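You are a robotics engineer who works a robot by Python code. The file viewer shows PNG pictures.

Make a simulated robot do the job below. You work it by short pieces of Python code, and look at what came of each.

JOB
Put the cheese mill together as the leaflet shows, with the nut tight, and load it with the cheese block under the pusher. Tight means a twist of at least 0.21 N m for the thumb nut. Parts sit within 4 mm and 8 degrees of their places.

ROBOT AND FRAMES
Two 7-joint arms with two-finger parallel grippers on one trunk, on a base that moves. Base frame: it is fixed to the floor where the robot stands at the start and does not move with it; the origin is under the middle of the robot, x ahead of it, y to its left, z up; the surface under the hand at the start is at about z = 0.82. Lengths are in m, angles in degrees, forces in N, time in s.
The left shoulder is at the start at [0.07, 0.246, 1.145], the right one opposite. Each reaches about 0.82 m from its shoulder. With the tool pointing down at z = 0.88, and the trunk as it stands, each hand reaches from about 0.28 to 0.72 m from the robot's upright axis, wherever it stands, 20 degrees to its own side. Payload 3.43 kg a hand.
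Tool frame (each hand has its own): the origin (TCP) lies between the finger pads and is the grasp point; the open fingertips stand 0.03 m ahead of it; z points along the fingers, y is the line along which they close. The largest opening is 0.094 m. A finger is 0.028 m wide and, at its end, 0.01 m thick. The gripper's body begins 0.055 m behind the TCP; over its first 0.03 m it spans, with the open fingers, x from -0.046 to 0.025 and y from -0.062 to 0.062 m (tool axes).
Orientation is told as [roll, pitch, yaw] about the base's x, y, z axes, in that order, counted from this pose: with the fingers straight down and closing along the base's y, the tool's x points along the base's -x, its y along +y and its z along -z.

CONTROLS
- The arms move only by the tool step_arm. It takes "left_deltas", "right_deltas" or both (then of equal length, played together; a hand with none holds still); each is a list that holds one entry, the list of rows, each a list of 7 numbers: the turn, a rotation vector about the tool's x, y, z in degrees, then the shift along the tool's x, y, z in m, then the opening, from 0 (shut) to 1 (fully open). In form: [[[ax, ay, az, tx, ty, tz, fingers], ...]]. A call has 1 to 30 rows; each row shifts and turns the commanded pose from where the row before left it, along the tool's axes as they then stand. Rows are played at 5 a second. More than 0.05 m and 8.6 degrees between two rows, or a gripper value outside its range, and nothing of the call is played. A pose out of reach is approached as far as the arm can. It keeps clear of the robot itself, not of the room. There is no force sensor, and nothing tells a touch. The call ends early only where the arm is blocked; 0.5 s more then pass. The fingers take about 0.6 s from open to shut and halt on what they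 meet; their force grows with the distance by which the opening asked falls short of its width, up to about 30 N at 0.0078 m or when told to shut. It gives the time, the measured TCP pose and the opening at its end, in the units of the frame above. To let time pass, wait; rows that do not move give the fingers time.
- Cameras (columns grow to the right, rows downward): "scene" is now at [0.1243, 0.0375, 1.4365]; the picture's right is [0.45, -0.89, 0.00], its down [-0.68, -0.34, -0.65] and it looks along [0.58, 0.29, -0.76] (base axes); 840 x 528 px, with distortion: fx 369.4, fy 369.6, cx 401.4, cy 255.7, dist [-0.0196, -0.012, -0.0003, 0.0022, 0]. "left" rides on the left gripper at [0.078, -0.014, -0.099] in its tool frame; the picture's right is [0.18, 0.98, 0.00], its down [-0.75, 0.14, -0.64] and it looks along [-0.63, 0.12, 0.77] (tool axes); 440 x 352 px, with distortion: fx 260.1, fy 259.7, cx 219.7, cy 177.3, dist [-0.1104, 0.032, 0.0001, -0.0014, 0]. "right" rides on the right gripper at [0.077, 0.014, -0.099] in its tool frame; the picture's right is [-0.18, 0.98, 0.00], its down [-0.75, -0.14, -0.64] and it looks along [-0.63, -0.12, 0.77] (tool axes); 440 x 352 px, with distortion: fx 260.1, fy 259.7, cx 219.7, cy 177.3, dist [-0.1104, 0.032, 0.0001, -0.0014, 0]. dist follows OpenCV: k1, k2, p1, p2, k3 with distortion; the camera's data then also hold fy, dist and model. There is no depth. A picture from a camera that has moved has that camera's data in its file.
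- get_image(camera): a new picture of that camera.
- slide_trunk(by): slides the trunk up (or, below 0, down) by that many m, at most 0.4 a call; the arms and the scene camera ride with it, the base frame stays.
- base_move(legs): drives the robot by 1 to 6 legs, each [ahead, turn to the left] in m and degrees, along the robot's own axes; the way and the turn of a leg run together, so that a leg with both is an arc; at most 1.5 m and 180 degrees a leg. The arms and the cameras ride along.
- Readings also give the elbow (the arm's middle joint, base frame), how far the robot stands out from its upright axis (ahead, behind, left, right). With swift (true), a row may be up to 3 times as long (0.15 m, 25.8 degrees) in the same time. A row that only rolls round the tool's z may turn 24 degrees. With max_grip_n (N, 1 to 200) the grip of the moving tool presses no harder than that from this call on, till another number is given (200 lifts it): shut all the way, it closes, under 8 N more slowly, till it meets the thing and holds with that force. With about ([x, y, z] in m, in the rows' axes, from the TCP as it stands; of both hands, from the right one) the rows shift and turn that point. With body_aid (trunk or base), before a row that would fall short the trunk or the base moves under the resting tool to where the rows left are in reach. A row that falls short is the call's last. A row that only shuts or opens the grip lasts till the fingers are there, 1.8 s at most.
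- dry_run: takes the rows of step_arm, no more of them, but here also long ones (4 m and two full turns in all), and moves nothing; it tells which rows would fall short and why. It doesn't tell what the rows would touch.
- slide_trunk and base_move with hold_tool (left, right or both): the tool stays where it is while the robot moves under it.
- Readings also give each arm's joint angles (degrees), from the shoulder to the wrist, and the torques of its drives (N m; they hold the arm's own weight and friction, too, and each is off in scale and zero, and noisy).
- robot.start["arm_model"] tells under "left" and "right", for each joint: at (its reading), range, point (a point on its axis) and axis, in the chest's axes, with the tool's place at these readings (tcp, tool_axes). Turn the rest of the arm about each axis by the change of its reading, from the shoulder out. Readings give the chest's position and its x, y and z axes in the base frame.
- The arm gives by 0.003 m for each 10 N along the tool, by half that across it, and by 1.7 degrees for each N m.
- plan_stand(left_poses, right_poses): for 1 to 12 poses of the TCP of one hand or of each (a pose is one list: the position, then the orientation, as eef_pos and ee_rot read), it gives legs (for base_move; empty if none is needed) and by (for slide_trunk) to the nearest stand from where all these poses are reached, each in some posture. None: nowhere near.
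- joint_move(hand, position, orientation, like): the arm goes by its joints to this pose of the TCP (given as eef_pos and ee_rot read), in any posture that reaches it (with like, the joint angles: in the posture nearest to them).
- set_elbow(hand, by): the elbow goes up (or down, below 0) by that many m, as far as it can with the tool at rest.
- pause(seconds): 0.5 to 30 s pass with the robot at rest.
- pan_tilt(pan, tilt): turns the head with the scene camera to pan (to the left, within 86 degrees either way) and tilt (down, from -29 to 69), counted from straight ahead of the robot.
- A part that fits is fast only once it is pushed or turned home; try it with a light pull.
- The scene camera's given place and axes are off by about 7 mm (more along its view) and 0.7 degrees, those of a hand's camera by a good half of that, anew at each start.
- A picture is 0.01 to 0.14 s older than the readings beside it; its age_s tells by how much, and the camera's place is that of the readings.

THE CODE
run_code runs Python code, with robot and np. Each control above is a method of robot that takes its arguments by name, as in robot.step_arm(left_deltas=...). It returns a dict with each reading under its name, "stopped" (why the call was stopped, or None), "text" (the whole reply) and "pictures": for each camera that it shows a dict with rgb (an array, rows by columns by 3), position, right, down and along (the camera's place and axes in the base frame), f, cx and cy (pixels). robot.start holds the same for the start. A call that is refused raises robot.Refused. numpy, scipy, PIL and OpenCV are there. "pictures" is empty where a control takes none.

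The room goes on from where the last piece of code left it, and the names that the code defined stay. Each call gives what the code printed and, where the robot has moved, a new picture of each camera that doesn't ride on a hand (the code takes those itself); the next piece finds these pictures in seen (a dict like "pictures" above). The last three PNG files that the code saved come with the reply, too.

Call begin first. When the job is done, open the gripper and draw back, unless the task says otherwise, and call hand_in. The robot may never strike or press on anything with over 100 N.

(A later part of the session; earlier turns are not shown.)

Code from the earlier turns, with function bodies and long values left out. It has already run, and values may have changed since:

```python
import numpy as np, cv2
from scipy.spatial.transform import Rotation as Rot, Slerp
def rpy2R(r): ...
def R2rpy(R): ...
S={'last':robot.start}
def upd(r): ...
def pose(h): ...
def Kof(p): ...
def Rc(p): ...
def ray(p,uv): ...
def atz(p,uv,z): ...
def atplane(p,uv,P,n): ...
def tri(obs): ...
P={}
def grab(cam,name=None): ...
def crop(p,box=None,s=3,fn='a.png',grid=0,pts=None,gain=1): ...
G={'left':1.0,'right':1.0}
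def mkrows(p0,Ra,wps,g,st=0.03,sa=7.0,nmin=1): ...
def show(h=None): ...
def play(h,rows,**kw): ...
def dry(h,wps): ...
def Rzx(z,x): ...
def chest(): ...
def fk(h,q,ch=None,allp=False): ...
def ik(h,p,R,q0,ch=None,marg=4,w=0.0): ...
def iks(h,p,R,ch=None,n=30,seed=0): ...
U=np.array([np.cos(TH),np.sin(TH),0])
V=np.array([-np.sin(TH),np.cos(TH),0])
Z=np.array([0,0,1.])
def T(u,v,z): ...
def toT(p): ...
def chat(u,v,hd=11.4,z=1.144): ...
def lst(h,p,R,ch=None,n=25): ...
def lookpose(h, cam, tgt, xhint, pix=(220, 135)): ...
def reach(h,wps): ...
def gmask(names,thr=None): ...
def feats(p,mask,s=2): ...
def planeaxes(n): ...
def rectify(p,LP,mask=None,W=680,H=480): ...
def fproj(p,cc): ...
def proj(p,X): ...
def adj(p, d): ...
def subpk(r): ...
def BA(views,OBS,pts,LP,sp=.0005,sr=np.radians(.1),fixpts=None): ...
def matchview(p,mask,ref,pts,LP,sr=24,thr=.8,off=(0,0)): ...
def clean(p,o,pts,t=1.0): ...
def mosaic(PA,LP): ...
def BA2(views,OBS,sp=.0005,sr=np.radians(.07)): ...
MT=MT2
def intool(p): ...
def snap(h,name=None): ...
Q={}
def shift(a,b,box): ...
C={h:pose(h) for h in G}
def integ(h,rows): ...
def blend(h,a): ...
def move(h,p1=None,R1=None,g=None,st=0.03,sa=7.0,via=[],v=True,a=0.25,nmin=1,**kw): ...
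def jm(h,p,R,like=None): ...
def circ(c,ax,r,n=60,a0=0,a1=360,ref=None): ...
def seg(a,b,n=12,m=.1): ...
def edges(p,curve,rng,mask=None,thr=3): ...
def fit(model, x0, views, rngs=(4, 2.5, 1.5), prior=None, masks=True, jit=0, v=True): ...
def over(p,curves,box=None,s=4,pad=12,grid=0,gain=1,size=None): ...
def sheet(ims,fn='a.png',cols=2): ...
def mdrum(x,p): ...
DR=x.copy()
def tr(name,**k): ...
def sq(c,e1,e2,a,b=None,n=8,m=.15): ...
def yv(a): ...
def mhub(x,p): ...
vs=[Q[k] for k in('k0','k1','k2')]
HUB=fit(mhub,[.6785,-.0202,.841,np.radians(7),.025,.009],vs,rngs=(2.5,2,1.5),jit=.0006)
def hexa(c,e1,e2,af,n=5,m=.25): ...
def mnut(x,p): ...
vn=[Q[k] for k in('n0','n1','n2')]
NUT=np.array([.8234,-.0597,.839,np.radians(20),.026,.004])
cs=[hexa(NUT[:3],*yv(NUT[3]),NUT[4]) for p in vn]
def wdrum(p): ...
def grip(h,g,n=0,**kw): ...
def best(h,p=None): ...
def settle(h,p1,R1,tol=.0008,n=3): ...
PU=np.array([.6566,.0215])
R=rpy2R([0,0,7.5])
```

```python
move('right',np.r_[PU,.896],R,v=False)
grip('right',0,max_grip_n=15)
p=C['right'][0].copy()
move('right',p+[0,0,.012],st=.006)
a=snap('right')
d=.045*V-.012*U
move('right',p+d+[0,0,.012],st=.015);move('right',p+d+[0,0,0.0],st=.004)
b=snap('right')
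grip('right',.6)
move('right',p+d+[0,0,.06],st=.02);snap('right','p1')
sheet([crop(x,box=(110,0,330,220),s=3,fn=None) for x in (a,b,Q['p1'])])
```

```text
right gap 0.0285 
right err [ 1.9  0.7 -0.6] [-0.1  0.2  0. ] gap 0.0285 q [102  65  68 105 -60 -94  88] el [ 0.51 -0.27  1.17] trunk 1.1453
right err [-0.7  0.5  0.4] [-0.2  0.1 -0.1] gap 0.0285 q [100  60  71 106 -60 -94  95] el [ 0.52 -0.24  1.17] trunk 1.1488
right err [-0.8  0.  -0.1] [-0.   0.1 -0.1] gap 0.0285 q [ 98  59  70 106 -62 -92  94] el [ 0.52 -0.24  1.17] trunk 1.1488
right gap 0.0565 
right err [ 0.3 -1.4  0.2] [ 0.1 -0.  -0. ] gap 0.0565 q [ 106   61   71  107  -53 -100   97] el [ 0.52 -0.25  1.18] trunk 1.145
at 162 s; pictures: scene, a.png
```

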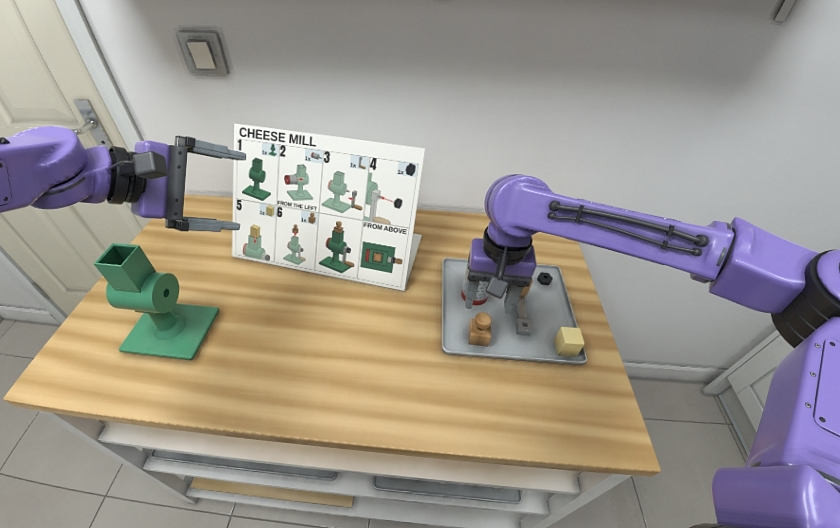

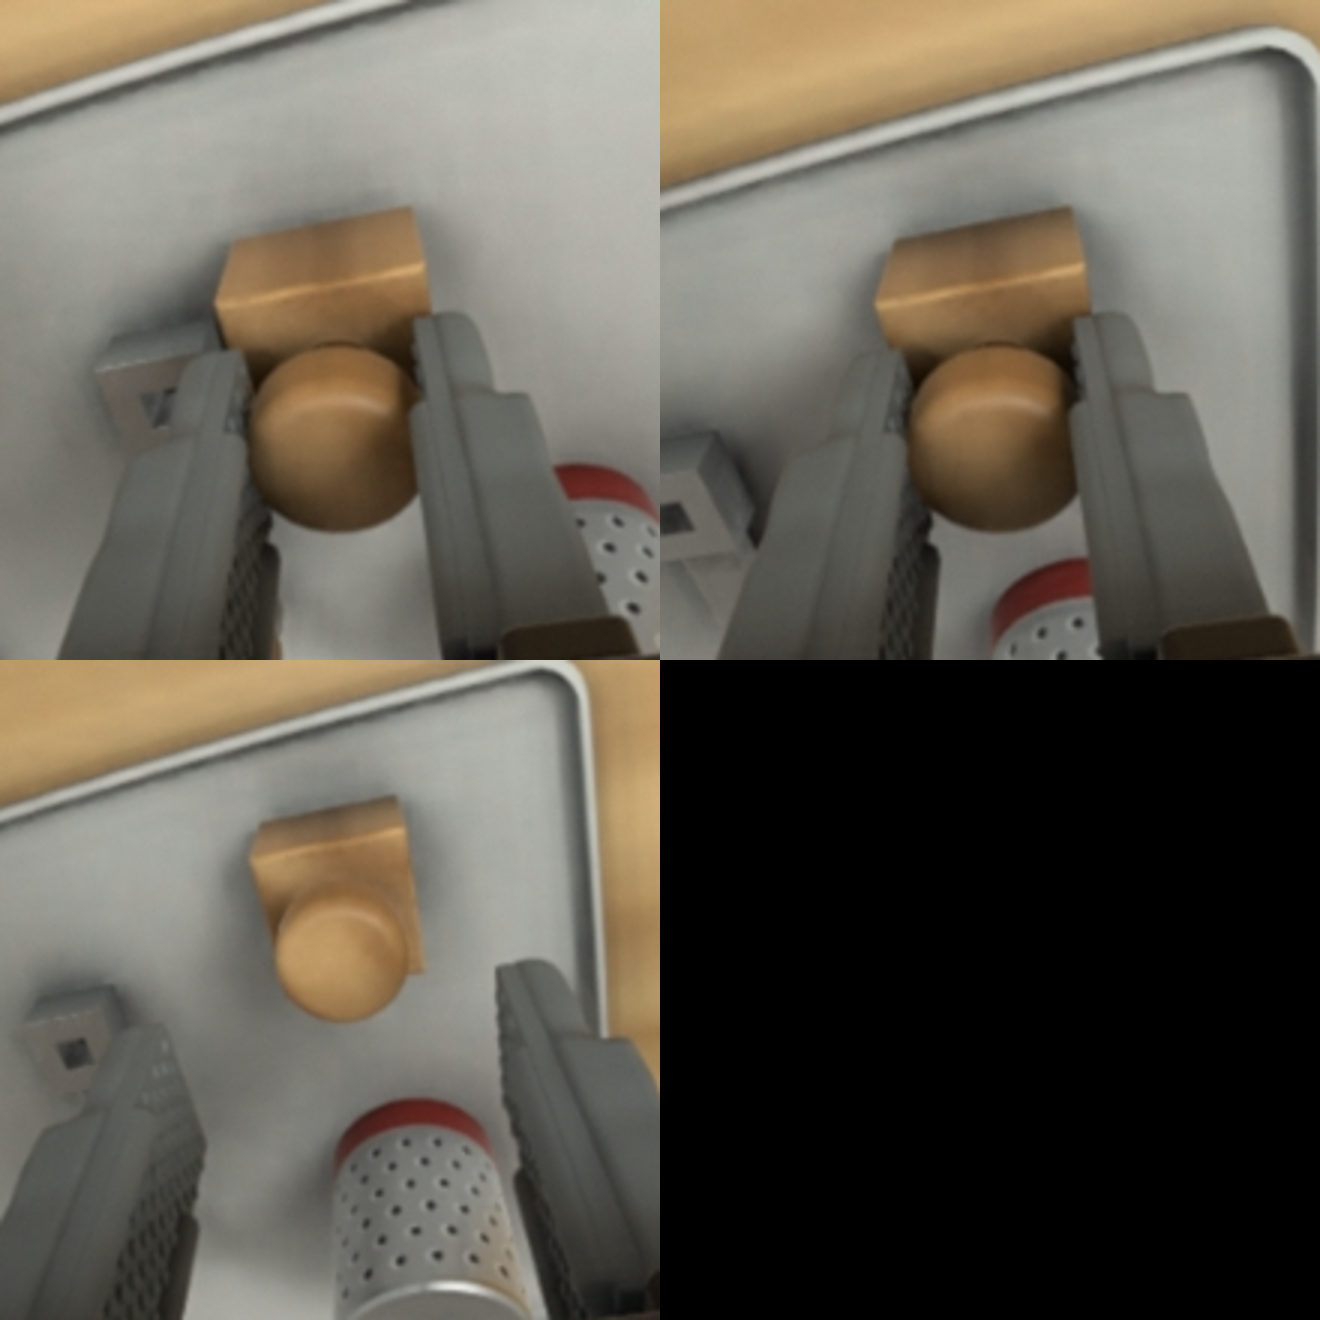

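```python
def ortho(p,c,e1,e2,half=.025,res=.0001,gain=1):
    n=int(2*half/res);s=(np.arange(n)-(n-1)/2)*res;xs,ys=np.meshgrid(s,s)
    uv=proj(p,(np.array(c)+xs[...,None]*e1+ys[...,None]*e2).reshape(-1,3)).reshape(n,n,2).astype(np.float32)
    im=cv2.remap(p['rgb'],uv[...,0],uv[...,1],cv2.INTER_CUBIC)
    if gain!=1: im=(255*(im/255.)**(1/gain)).astype(np.uint8)
    im=np.ascontiguousarray(im)
    for k in np.arange(-int(half/.005),int(half/.005)+1):
        for l in np.arange(-int(half/.005),int(half/.005)+1):
            cv2.drawMarker(im,(int(round(k*.005/res+(n-1)/2)),int(round(l*.005/res+(n-1)/2))),(255,0,0) if k==0 or l==0 else (0,0,255),0,5,1)
    return im
R=rpy2R([0,0,37]);NP=np.array([.8234,-.0597])
move('right',np.r_[NP,.93],R,g=.48,via=[(C['right'][0]*[1,1,0]+[0,-.03,.99],C['right'][1]),(np.r_[NP,.99],R)])
move('right',np.r_[NP,.885],R,st=.015);settle('right',np.r_[NP,.885],R);p=snap('right','n3')
e1,e2=yv(np.radians(37))
sheet([ortho(Q[k],np.r_[NP,.839],-e2,-e1,gain=1.6) for k in('n3','n1')]+[crop(p,box=(140,50,305,215),s=3,fn=None)],cols=2)
```

```text
right err [-0.6 -1.4  0.7] [ 0.1 -0.3 -0.1] gap 0.0448 q [  94   55   78   61  -53 -100   28] el [ 0.53 -0.22  1.16] trunk 1.1488
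right err [-1.6  0.2 -1.3] [ 0.  -0.2 -0.3] gap 0.0448 q [ 90  54  77  60 -56 -94  25] el [ 0.53 -0.22  1.14] trunk 1.1448
right settled [-0.5  1.7  0.5] [-0.1  0.1 -0.3]
at 169 s; pictures: scene, a.png
```

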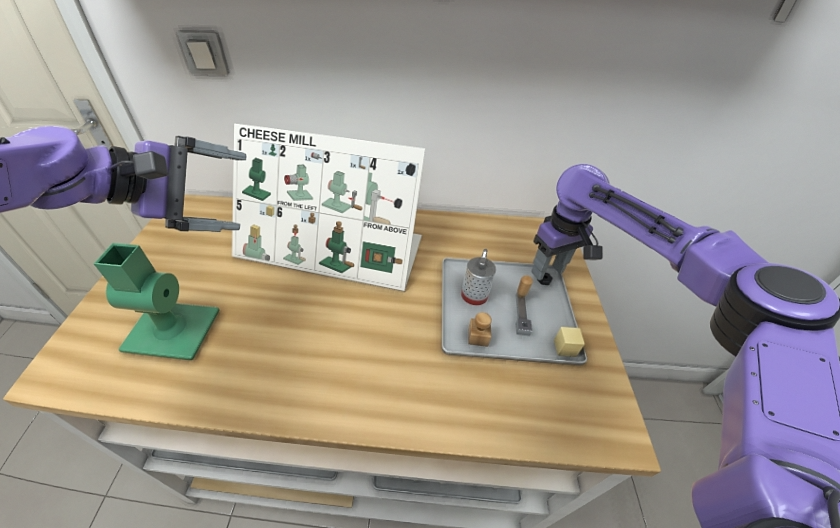

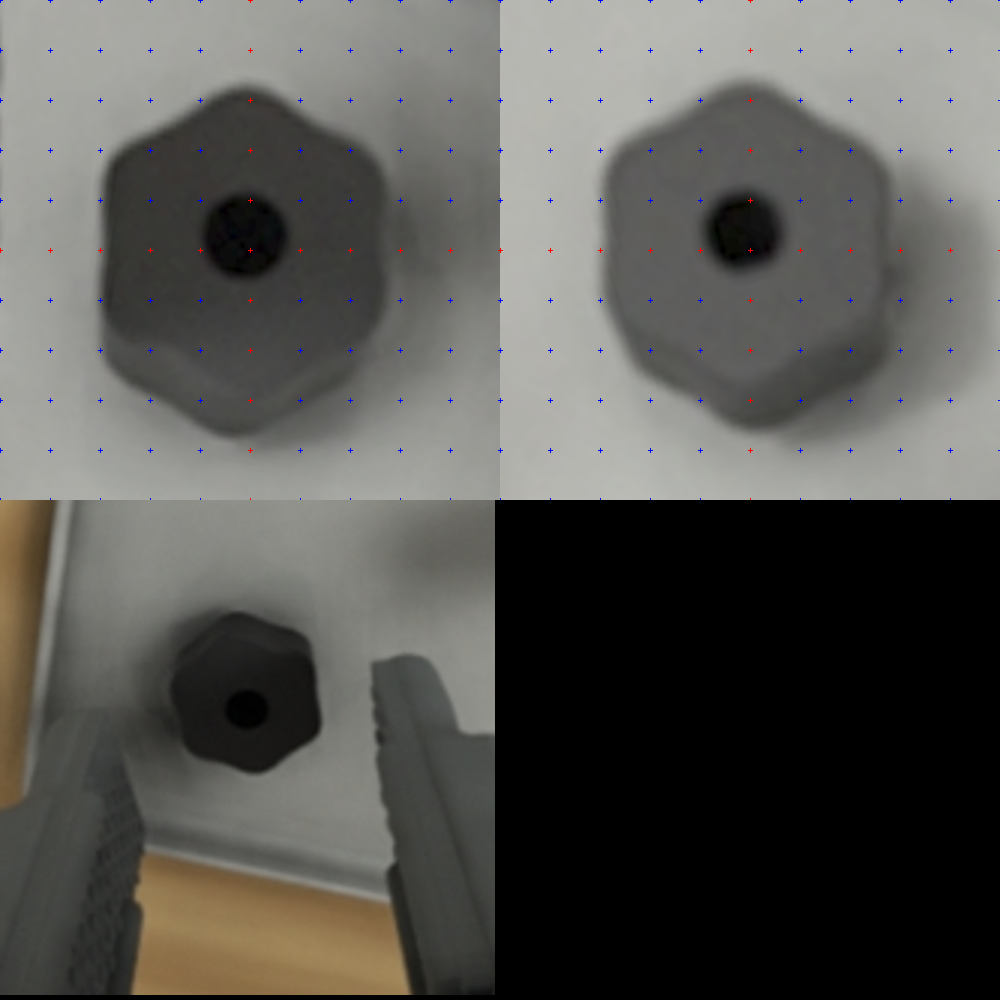

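```python
def blob(p,uv,r=8,dark=True):
    g=cv2.cvtColor(p['rgb'],cv2.COLOR_RGB2GRAY).astype(float);u,v=np.round(uv).astype(int)
    w=g[v-r:v+r+1,u-r:u+r+1];yy,xx=np.mgrid[-r:r+1,-r:r+1];ring=np.median(w[(np.hypot(xx,yy)>r-1.5)&(np.hypot(xx,yy)<r+.5)]);c=w[r-1:r+2,r-1:r+2].mean()
    k=np.clip((w-ring)/(c-ring),0,1);k[k<.25]=0;k[np.hypot(xx,yy)>r]=0
    return np.array([u+(k*xx).sum()/k.sum(),v+(k*yy).sum()/k.sum()])
b=blob(Q['n3'],(222,119.5),11);print(b)
nut=tr('nut',n0=(226,111),n1=(225.5,114.5),n2=(229.3,96),k0=(183.5,211),k2=(305,197.5),n3=b)
tp=np.r_[nut[:2]+.0005*e1[:2],.860]
move('right',tp,R,st=.01);settle('right',tp,R,tol=.001,n=2);a=snap('right')
grip('right',0,max_grip_n=20);b=snap('right','nuth0')
p=C['right'][0].copy();move('right',p+[0,0,.02],st=.01);c=snap('right')
sheet([crop(x,box=(140,50,305,215),s=4,fn=None,gain=1.4) for x in (a,b,c)])
```

```text
[221.88627329 119.36485879]
nut [ 0.8233 -0.0595  0.8393] T [ 0.7953 -0.2211  0.8393] [[1.2, -0.7], [0.1, -1.6], [0.8, 0.5], [0.4, 0.6], [0.4, 0.6], [-1.0, -1.5]]
right err [-0.   0.9 -2.4] [-0.1  0.2  0.2] gap 0.0448 q [ 87  52  76  57 -56 -90  22] el [ 0.53 -0.21  1.13] trunk 1.1448
right settled [-0.2  0.6  0.3] [-0.1  0.2  0.2]
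right gap 0.027 
right err [-0.2  0.7 -1.4] [ 0.1 -0.2  0.2] gap 0.027 q [ 90  54  75  59 -55 -92  24] el [ 0.53 -0.22  1.14] trunk 1.1448
at 172 s; pictures: scene, a.png
```

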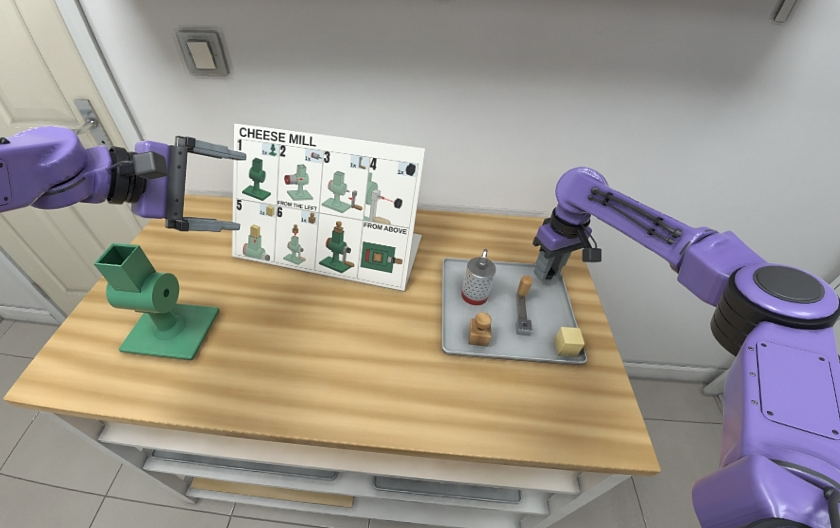

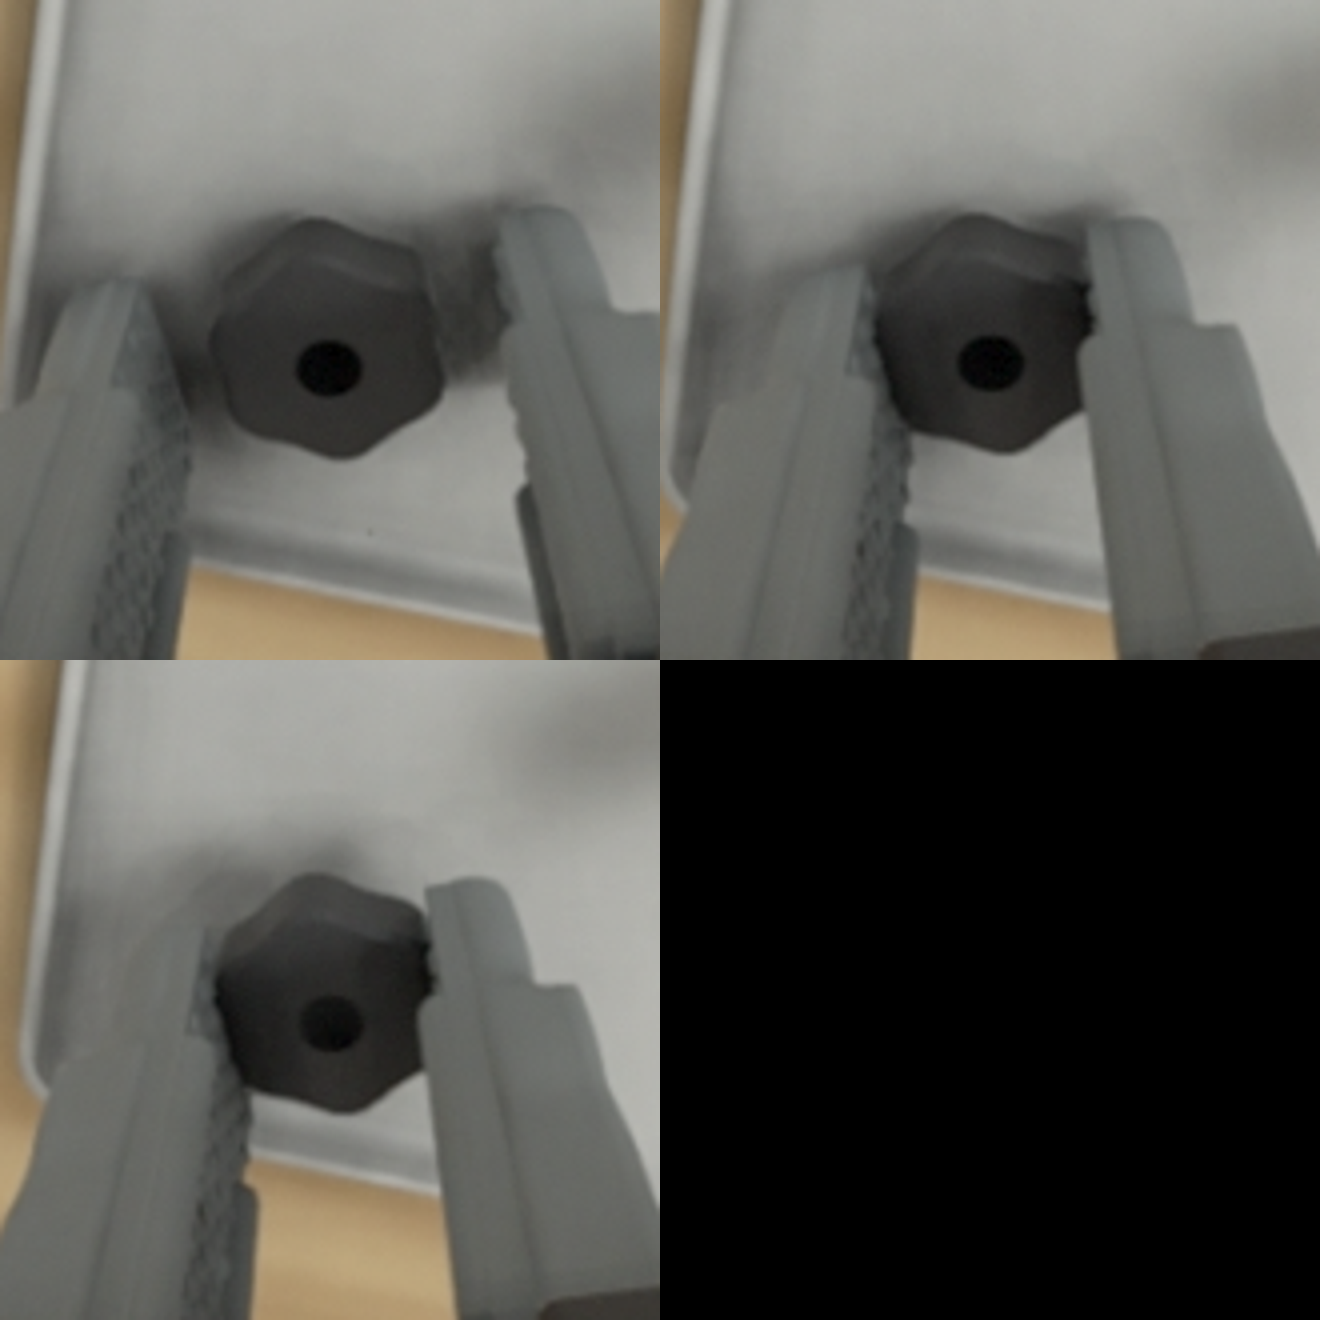

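```python
NS=T(.53,-.05,0);R2=rpy2R([0,0,11.4])
w=[(np.r_[C['right'][0][:2],.97],R),(T(.62,-.17,.97),R2),(NS+[0,0,.93],R2),(NS+[0,0,.866],R2)]
if reach('right',w):
    move('right',*w[2],via=w[:2]);move('right',*w[3],st=.015)
    settle('right',*w[3],tol=.001,n=1)
    for k in range(6):
        move('right',C['right'][0]-[0,0,.002],a=0,v=False);p=snap('right')
        print(C['right'][0][2].round(4),best('right',p)[0][2].round(4),blob(p,(222.4,140.5),10).round(2),S['last']['right_joint torques'])
crop(p,box=(140,50,305,215),s=4,gain=1.4)
```

```text
right err [ 1.6 -1.6  0.8] [ 0.2  0.  -0.1] gap 0.027 q [105  67  70 129 -60 -97 108] el [ 0.5  -0.28  1.17] trunk 1.1454
right err [-0.5  1.3  1.2] [ 0.2  0.  -0.1] gap 0.027 q [ 96  65  67 127 -73 -89 106] el [ 0.51 -0.26  1.15] trunk 1.1479
right settled [-0.5  1.1 -0.7] [ 0.3  0.1 -0.1]
0.8631 0.8641 [221.86 141.93] [11.33, -0.4, 7.86, -1.15, -0.37, 0.3, 0.07]
0.8611 0.8631 [221.98 141.88] [11.14, 0.04, 7.33, -0.96, -0.36, 0.24, 0.05]
0.8591 0.8605 [221.98 141.87] [10.75, -0.47, 7.78, -1.07, -0.39, 0.29, 0.1]
0.8571 0.8585 [222.15 141.82] [11.18, -0.36, 7.62, -1.18, -0.35, 0.27, 0.09]
0.8551 0.8572 [222.12 141.86] [11.02, -0.32, 7.59, -0.7, -0.34, 0.27, 0.07]
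0.8531 0.8569 [222.11 141.88] [11.06, 0.15, 7.2, -1.0, -0.43, 0.31, 0.06]
at 182 s; pictures: scene, a.png
```

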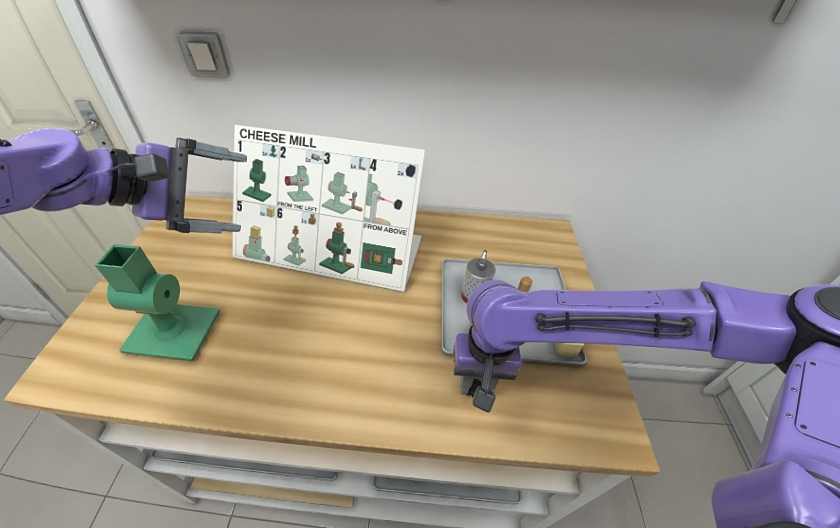

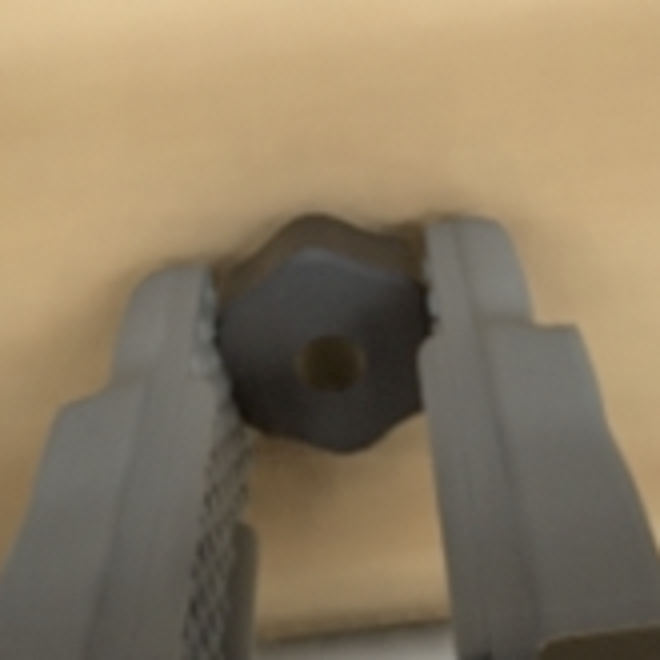

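```python
move('right',C['right'][0]+[0,0,.0015],a=0,v=False)
grip('right',.5);move('right',C['right'][0]+[0,0,.03],st=.015,a=0);snap('right','n4')
R=rpy2R([0,0,7.4]);HP=HUB[:2]
w=[(C['right'][0]*[1,1,0]+[0,0,.95],C['right'][1]),(np.r_[HP,.95],R),(np.r_[HP,.89],R)]
move('right',*w[-1],via=w[:-1],st=.02);settle('right',*w[-1],tol=.001,n=2);p=snap('right','k3')
e1,e2=yv(np.radians(7.4))
sheet([ortho(p,HUB[:3],-e2,-e1),crop(p,box=(110,20,330,240),s=3,fn=None),crop(Q['n4'],box=(140,50,305,215),s=3,fn=None)])
```

```text
right gap 0.0472 
right err [-2.4  1.3  1.7] [-0.2 -0.1 -0.2] gap 0.0472 q [ 99  65  68 128 -69 -92 108] el [ 0.5  -0.27  1.16] trunk 1.1434
right err [0.5 1.  2.6] [0.2 0.2 0.3] gap 0.0472 q [ 98  70  70 103 -62 -93  81] el [ 0.49 -0.29  1.15] trunk 1.1457
right settled [ 1.9 -0.9  0.5] [ 0.1 -0.2  0.2]
at 190 s; pictures: scene, a.png
```

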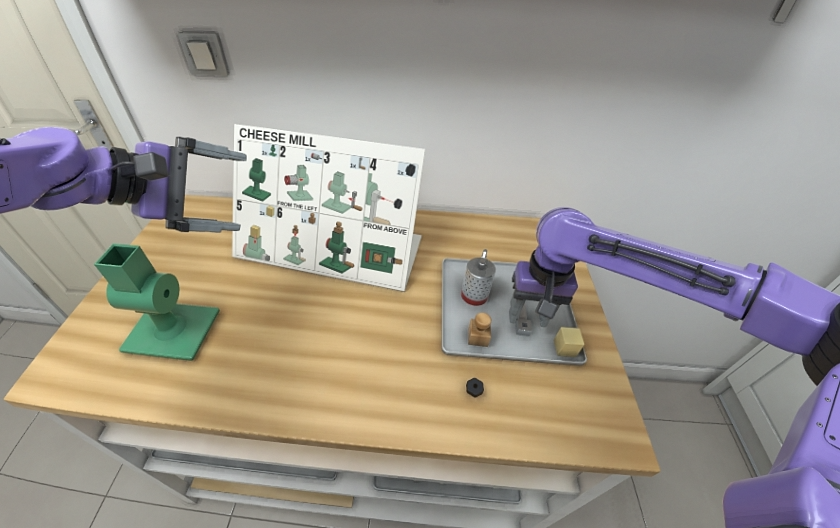

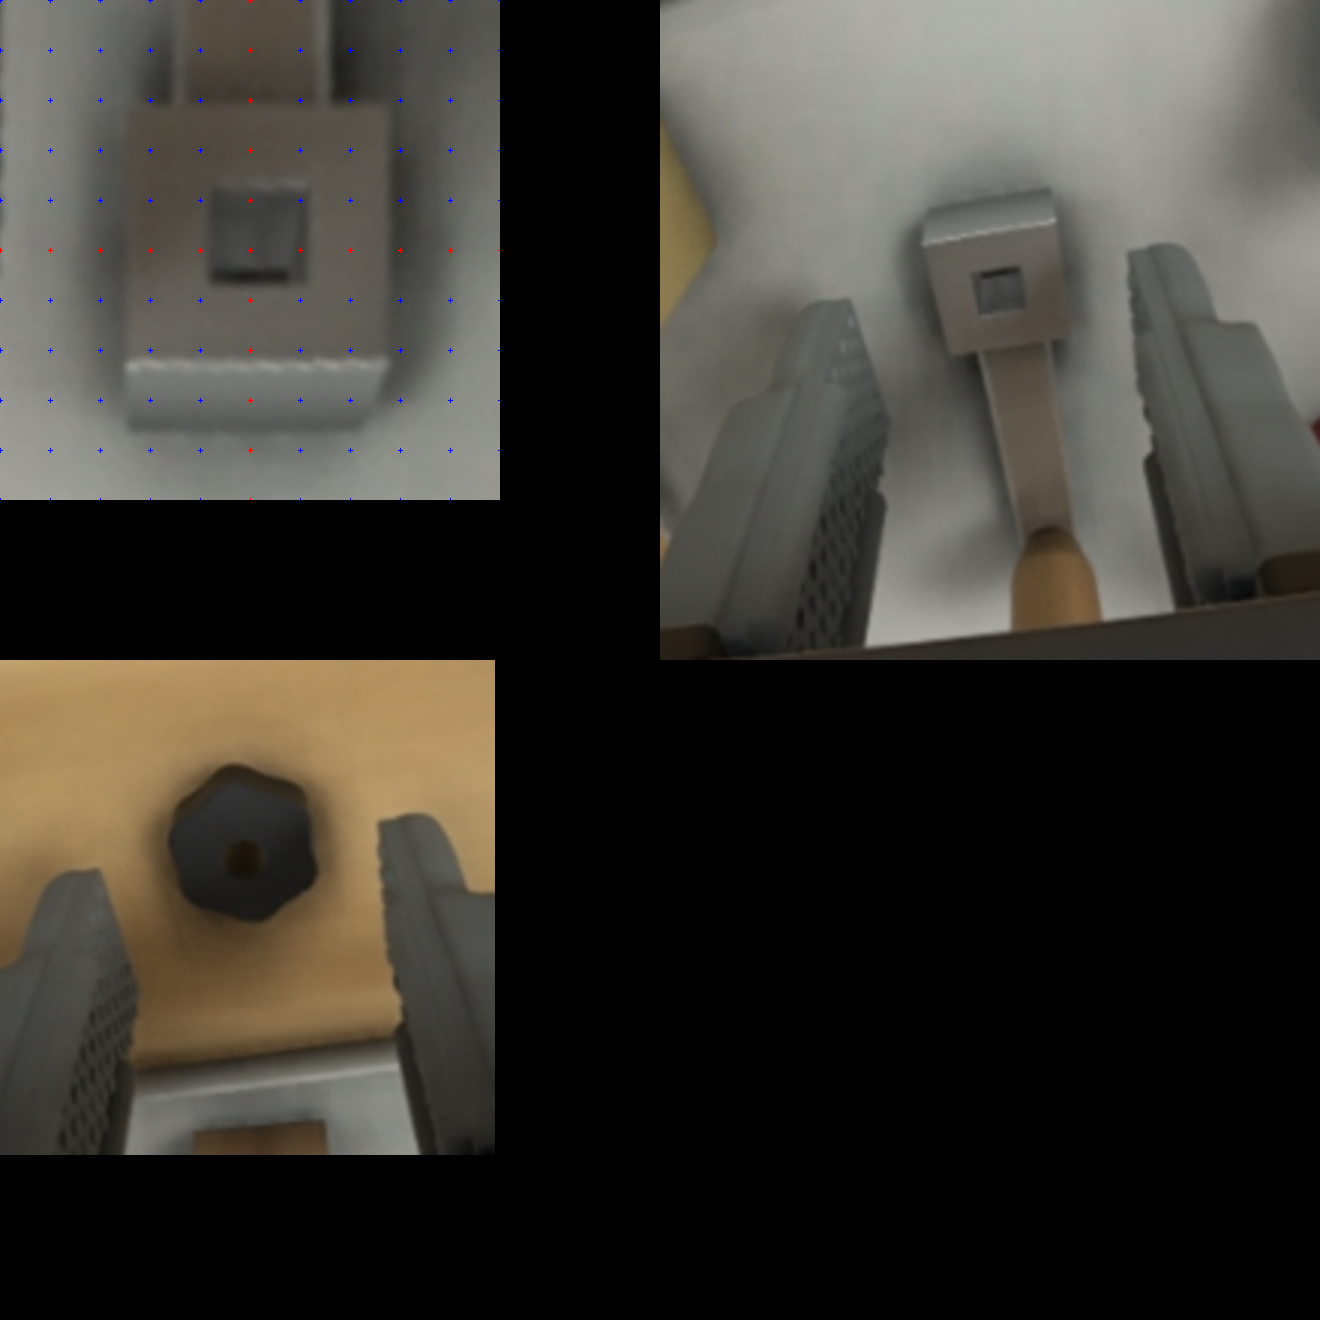

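```python
tp=np.r_[HUB[:2]+.0008*e1[:2]-.0004*e2[:2],.860]
move('right',tp,R,st=.01);print(best('right')[0]-tp);a=snap('right')
grip('right',0,max_grip_n=30);b=snap('right','hubh0')
p=C['right'][0].copy();move('right',p+[0,0,.03],st=.008);c=snap('right','hubh1')
sheet([crop(x,box=(140,50,305,215),s=4,fn=None,gain=1.2) for x in (a,b,c)])
```

```text
right err [-1.6  1.9  0.8] [ 0.  -0.2  0.2] gap 0.0472 q [ 96  69  68 102 -66 -87  79] el [ 0.5  -0.28  1.15] trunk 1.1457
[-0.00141946  0.00204758  0.00105636]
right gap 0.0254 
right err [ 0.6  0.6 -0.5] [-0.   0.   0.2] gap 0.0254 q [100  70  68 103 -62 -92  80] el [ 0.49 -0.29  1.16] trunk 1.1457
at 193 s; pictures: scene, a.png
```

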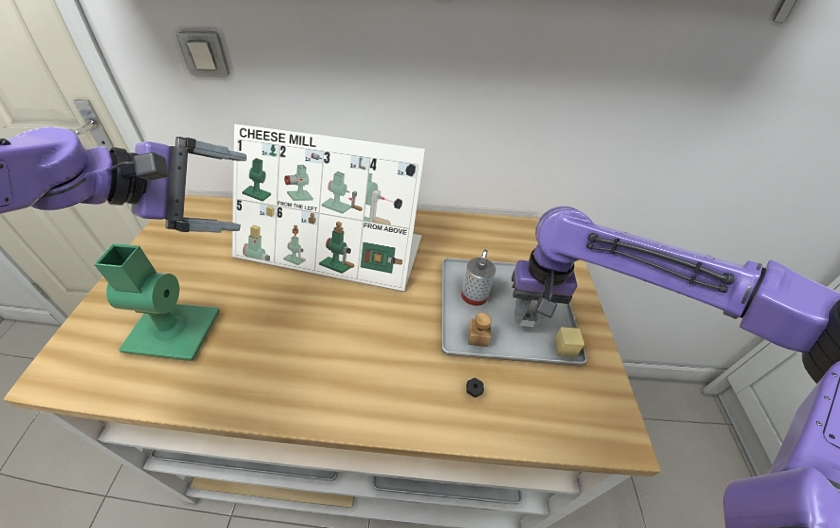

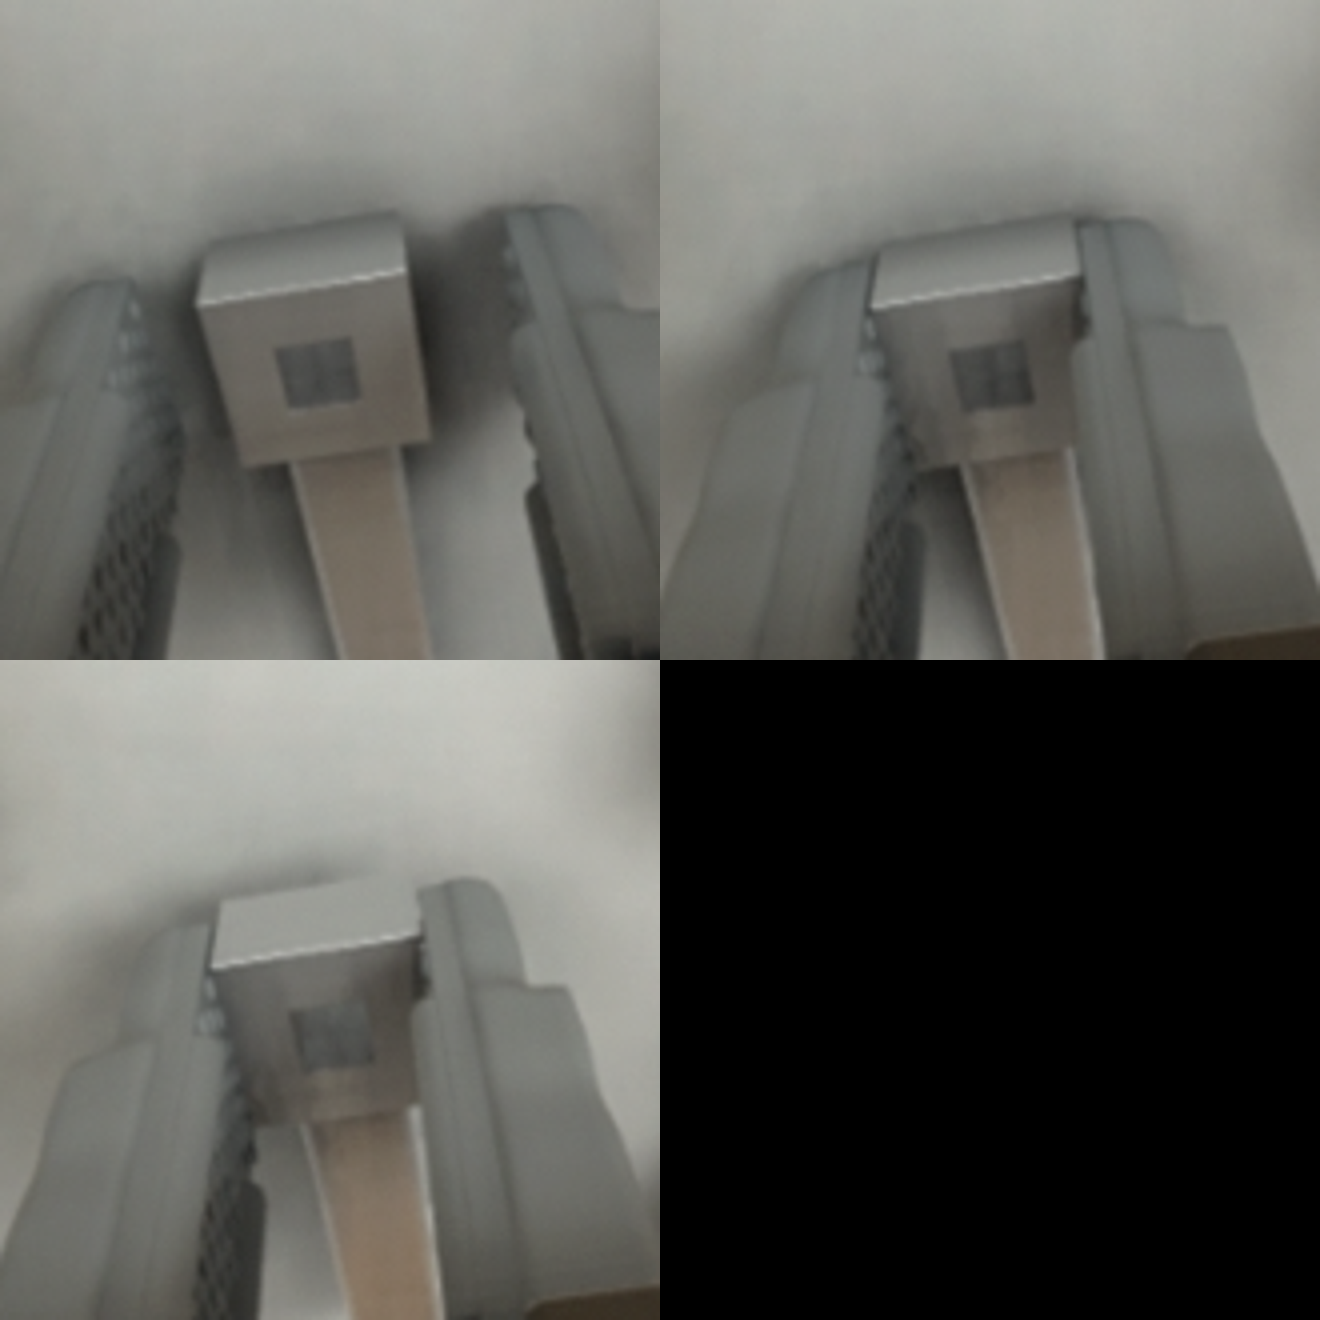

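```python
KS=T(.53,.06,0);R2=rpy2R([0,0,11.4])
w=[(np.r_[C['right'][0][:2],.95],R),(T(.55,-.14,.95),R2),(KS+[0,0,.93],R2),(KS+[0,0,.866],R2)]
if reach('right',w):
    move('right',*w[2],via=w[:2],st=.025);move('right',*w[3],st=.012)
    for k in range(6):
        move('right',C['right'][0]-[0,0,.002],a=0,v=False);p=snap('right')
        print(C['right'][0][2].round(4),best('right',p)[0][2].round(4),S['last']['right_joint torques'])
crop(p,box=(140,50,305,215),s=4,gain=1.4)
```

```text
right err [ 1.6  0.5 -0.8] [ 0.1 -0.1 -0.5] gap 0.0254 q [103  43  72 117 -58 -93 118] el [ 0.54 -0.17  1.19] trunk 1.1461
right err [0.6 0.8 1.1] [-0.   0.1 -0. ] gap 0.0254 q [ 94  42  71 115 -68 -88 116] el [ 0.55 -0.16  1.15] trunk 1.1431
0.8643 0.8657 [14.12, 0.11, 8.36, -1.25, -0.48, 0.22, 0.18]
0.8623 0.864 [14.54, 0.12, 8.45, -1.43, -0.37, 0.23, 0.09]
0.8603 0.8614 [14.47, -0.11, 8.71, -1.52, -0.36, 0.25, 0.11]
0.8583 0.8598 [14.16, 0.25, 8.88, -1.58, -0.38, 0.27, 0.03]
0.8563 0.8574 [14.81, 0.96, 8.34, -1.2, -0.44, 0.29, 0.04]
0.8543 0.8568 [14.31, 0.44, 8.09, -0.94, -0.33, 0.29, 0.13]
at 202 s; pictures: scene, a.png
```

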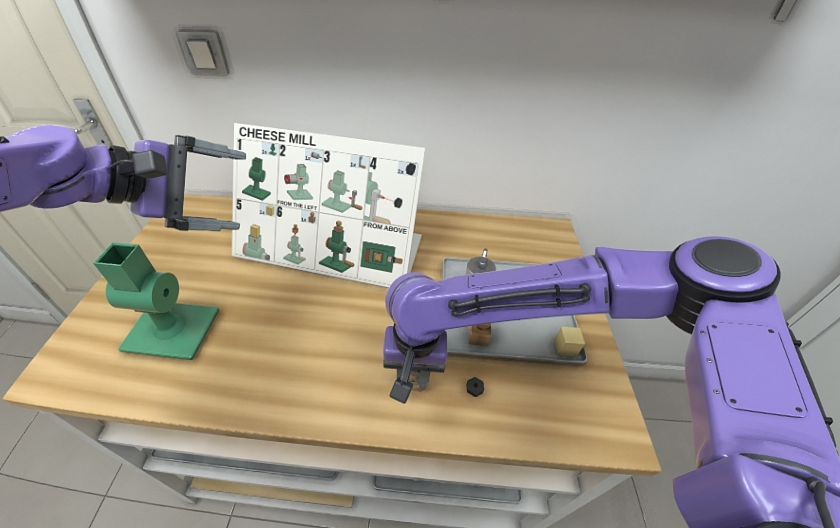

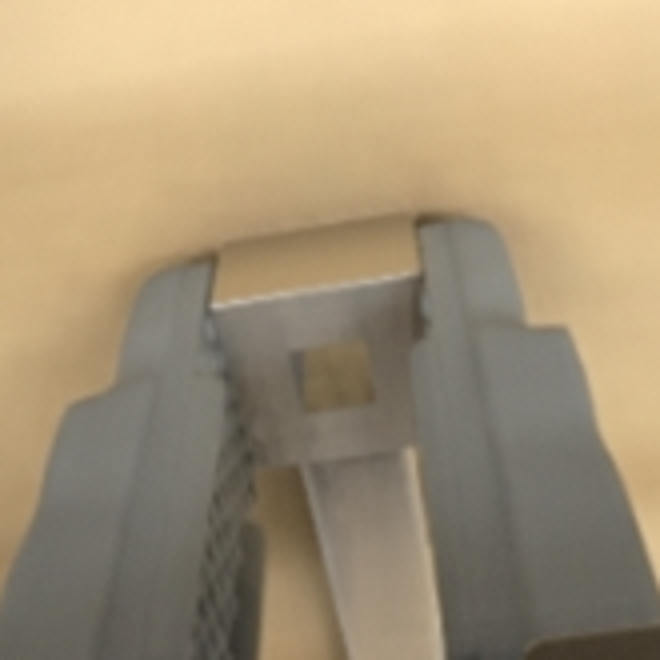

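```python
grip('right',.5);move('right',C['right'][0]+[0,0,.03],st=.015,a=0);snap('right','k4')
R=rpy2R([0,0,12]);DP=np.array([.7408,.0847])
w=[(C['right'][0]*[1,1,0]+[0,0,1.01],C['right'][1]),(np.r_[DP,1.01],R),(np.r_[DP,.945],R)]
move('right',*w[1],via=w[:1],g=1);move('right',*w[2],st=.02);p=snap('right','d5')
move('right',np.r_[DP,.945],rpy2R([0,0,57]));snap('right','d6')
move('right',np.r_[DP,.945],rpy2R([0,0,-33]));snap('right','d7')
move('right',np.r_[DP,.945],R);snap('right','d8')
sheet([crop(Q[k],box=(185,130,265,215),s=8,fn=None,gain=1.2,grid=10) for k in('d5','d6','d7','d8')])
```

```text
right gap 0.0473 
right err [-2.7  0.2  0.5] [ 0.2 -0.1  0.3] gap 0.0473 q [ 97  42  71 116 -66 -89 117] el [ 0.54 -0.16  1.17] trunk 1.1431
right err [-0.5  0.6 -1.3] [0.  0.3 0.1] gap 0.094 q [ 104   47   78   76  -44 -110   81] el [ 0.54 -0.18  1.19] trunk 1.1451
right err [ 1.5 -0.6  0.2] [ 0.  -0.1  0.2] gap 0.094 q [  97   48   78   78  -53 -101   78] el [ 0.54 -0.18  1.17] trunk 1.1475
right err [0.2 0.  1.5] [ 0.1 -0.1  0. ] gap 0.094 q [  93   48   84   78  -54 -105   35] el [ 0.54 -0.18  1.15] trunk 1.1462
right err [-0.5  1.4  0.5] [-0.1  0.1 -0. ] gap 0.094 q [101  46  71  78 -50 -98 121] el [ 0.54 -0.18  1.18] trunk 1.1467
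right err [-0.3  0.6  1.3] [-0.1  0.1  0. ] gap 0.094 q [  98   47   78   78  -52 -102   78] el [ 0.54 -0.18  1.17] trunk 1.1433
at 216 s; pictures: scene, a.png
```

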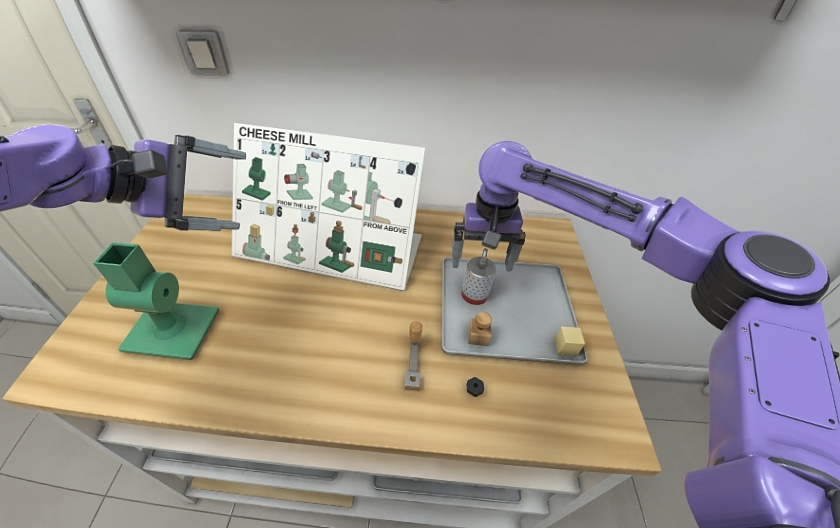

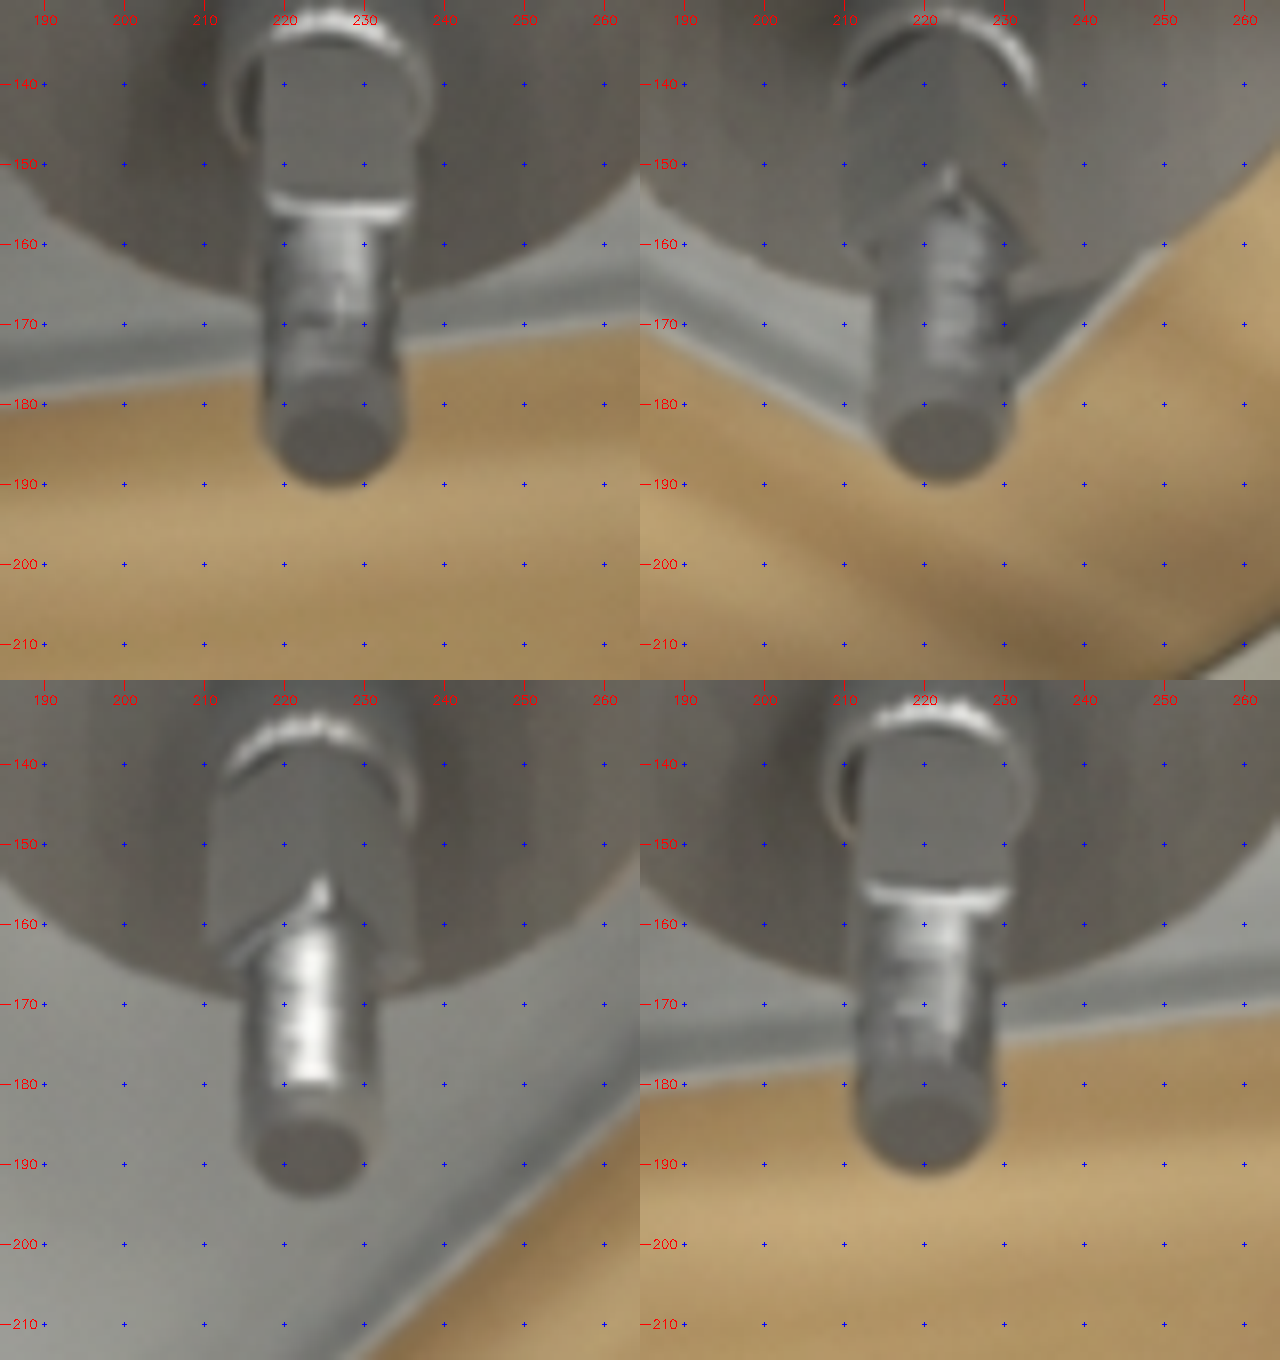

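```python
tp=tr('tip',d5=(226.2,185.5),d6=(222.2,184.5),d7=(223.2,189),d8=(220.2,186.5))
tp=tr('tip',d5=(226.2,185.5),d6=(222.2,184.5),d7=(223.2,189),d8=(220.2,186.5),d1=(222.8,142),d2=(220.5,141),d3=(215.3,137.3),d4=(228,142),d0=(236.7,169.5))
e1,e2=yv(np.radians(12))
ims=[]
for k,uv in dict(d5=(226.2,185.5),d6=(222.2,184.5),d7=(223.2,189),d8=(220.2,186.5)).items():
    c=atz(Q[k],uv,tp[2]);ims.append(ortho(Q[k],c-[0,0,.018],-e2,-e1,half=.0125,res=.00004,gain=1.1))
sheet(ims)
for k,a,b in [('d5',(218.5,155),(235,155.8)),('d8',(213,156),(230,157))]:
    d=atz(Q[k],b,.941)-atz(Q[k],a,.941);print(np.degrees(np.arctan2(d[1],d[0]))-90,np.linalg.norm(d))
```

```text
tip [0.7418 0.0848 0.9588] T [ 0.7439 -0.0635  0.9588] [[0.4, -0.5], [-0.9, 1.3], [-0.1, 1.2], [0.3, -1.9]]
tip [0.7416 0.0847 0.9586] T [ 0.7437 -0.0636  0.9586] [[0.1, -1.2], [-0.8, 0.6], [-0.7, 0.8], [0.0, -2.6], [1.6, -1.1], [-1.4, 0.5], [1.3, -0.0], [0.7, 0.0], [-0.3, 1.8]]
-1.4652719095926727 0.007676126639099917
-2.2463439312575986 0.008018700796752778
at 216 s; pictures: a.png
```

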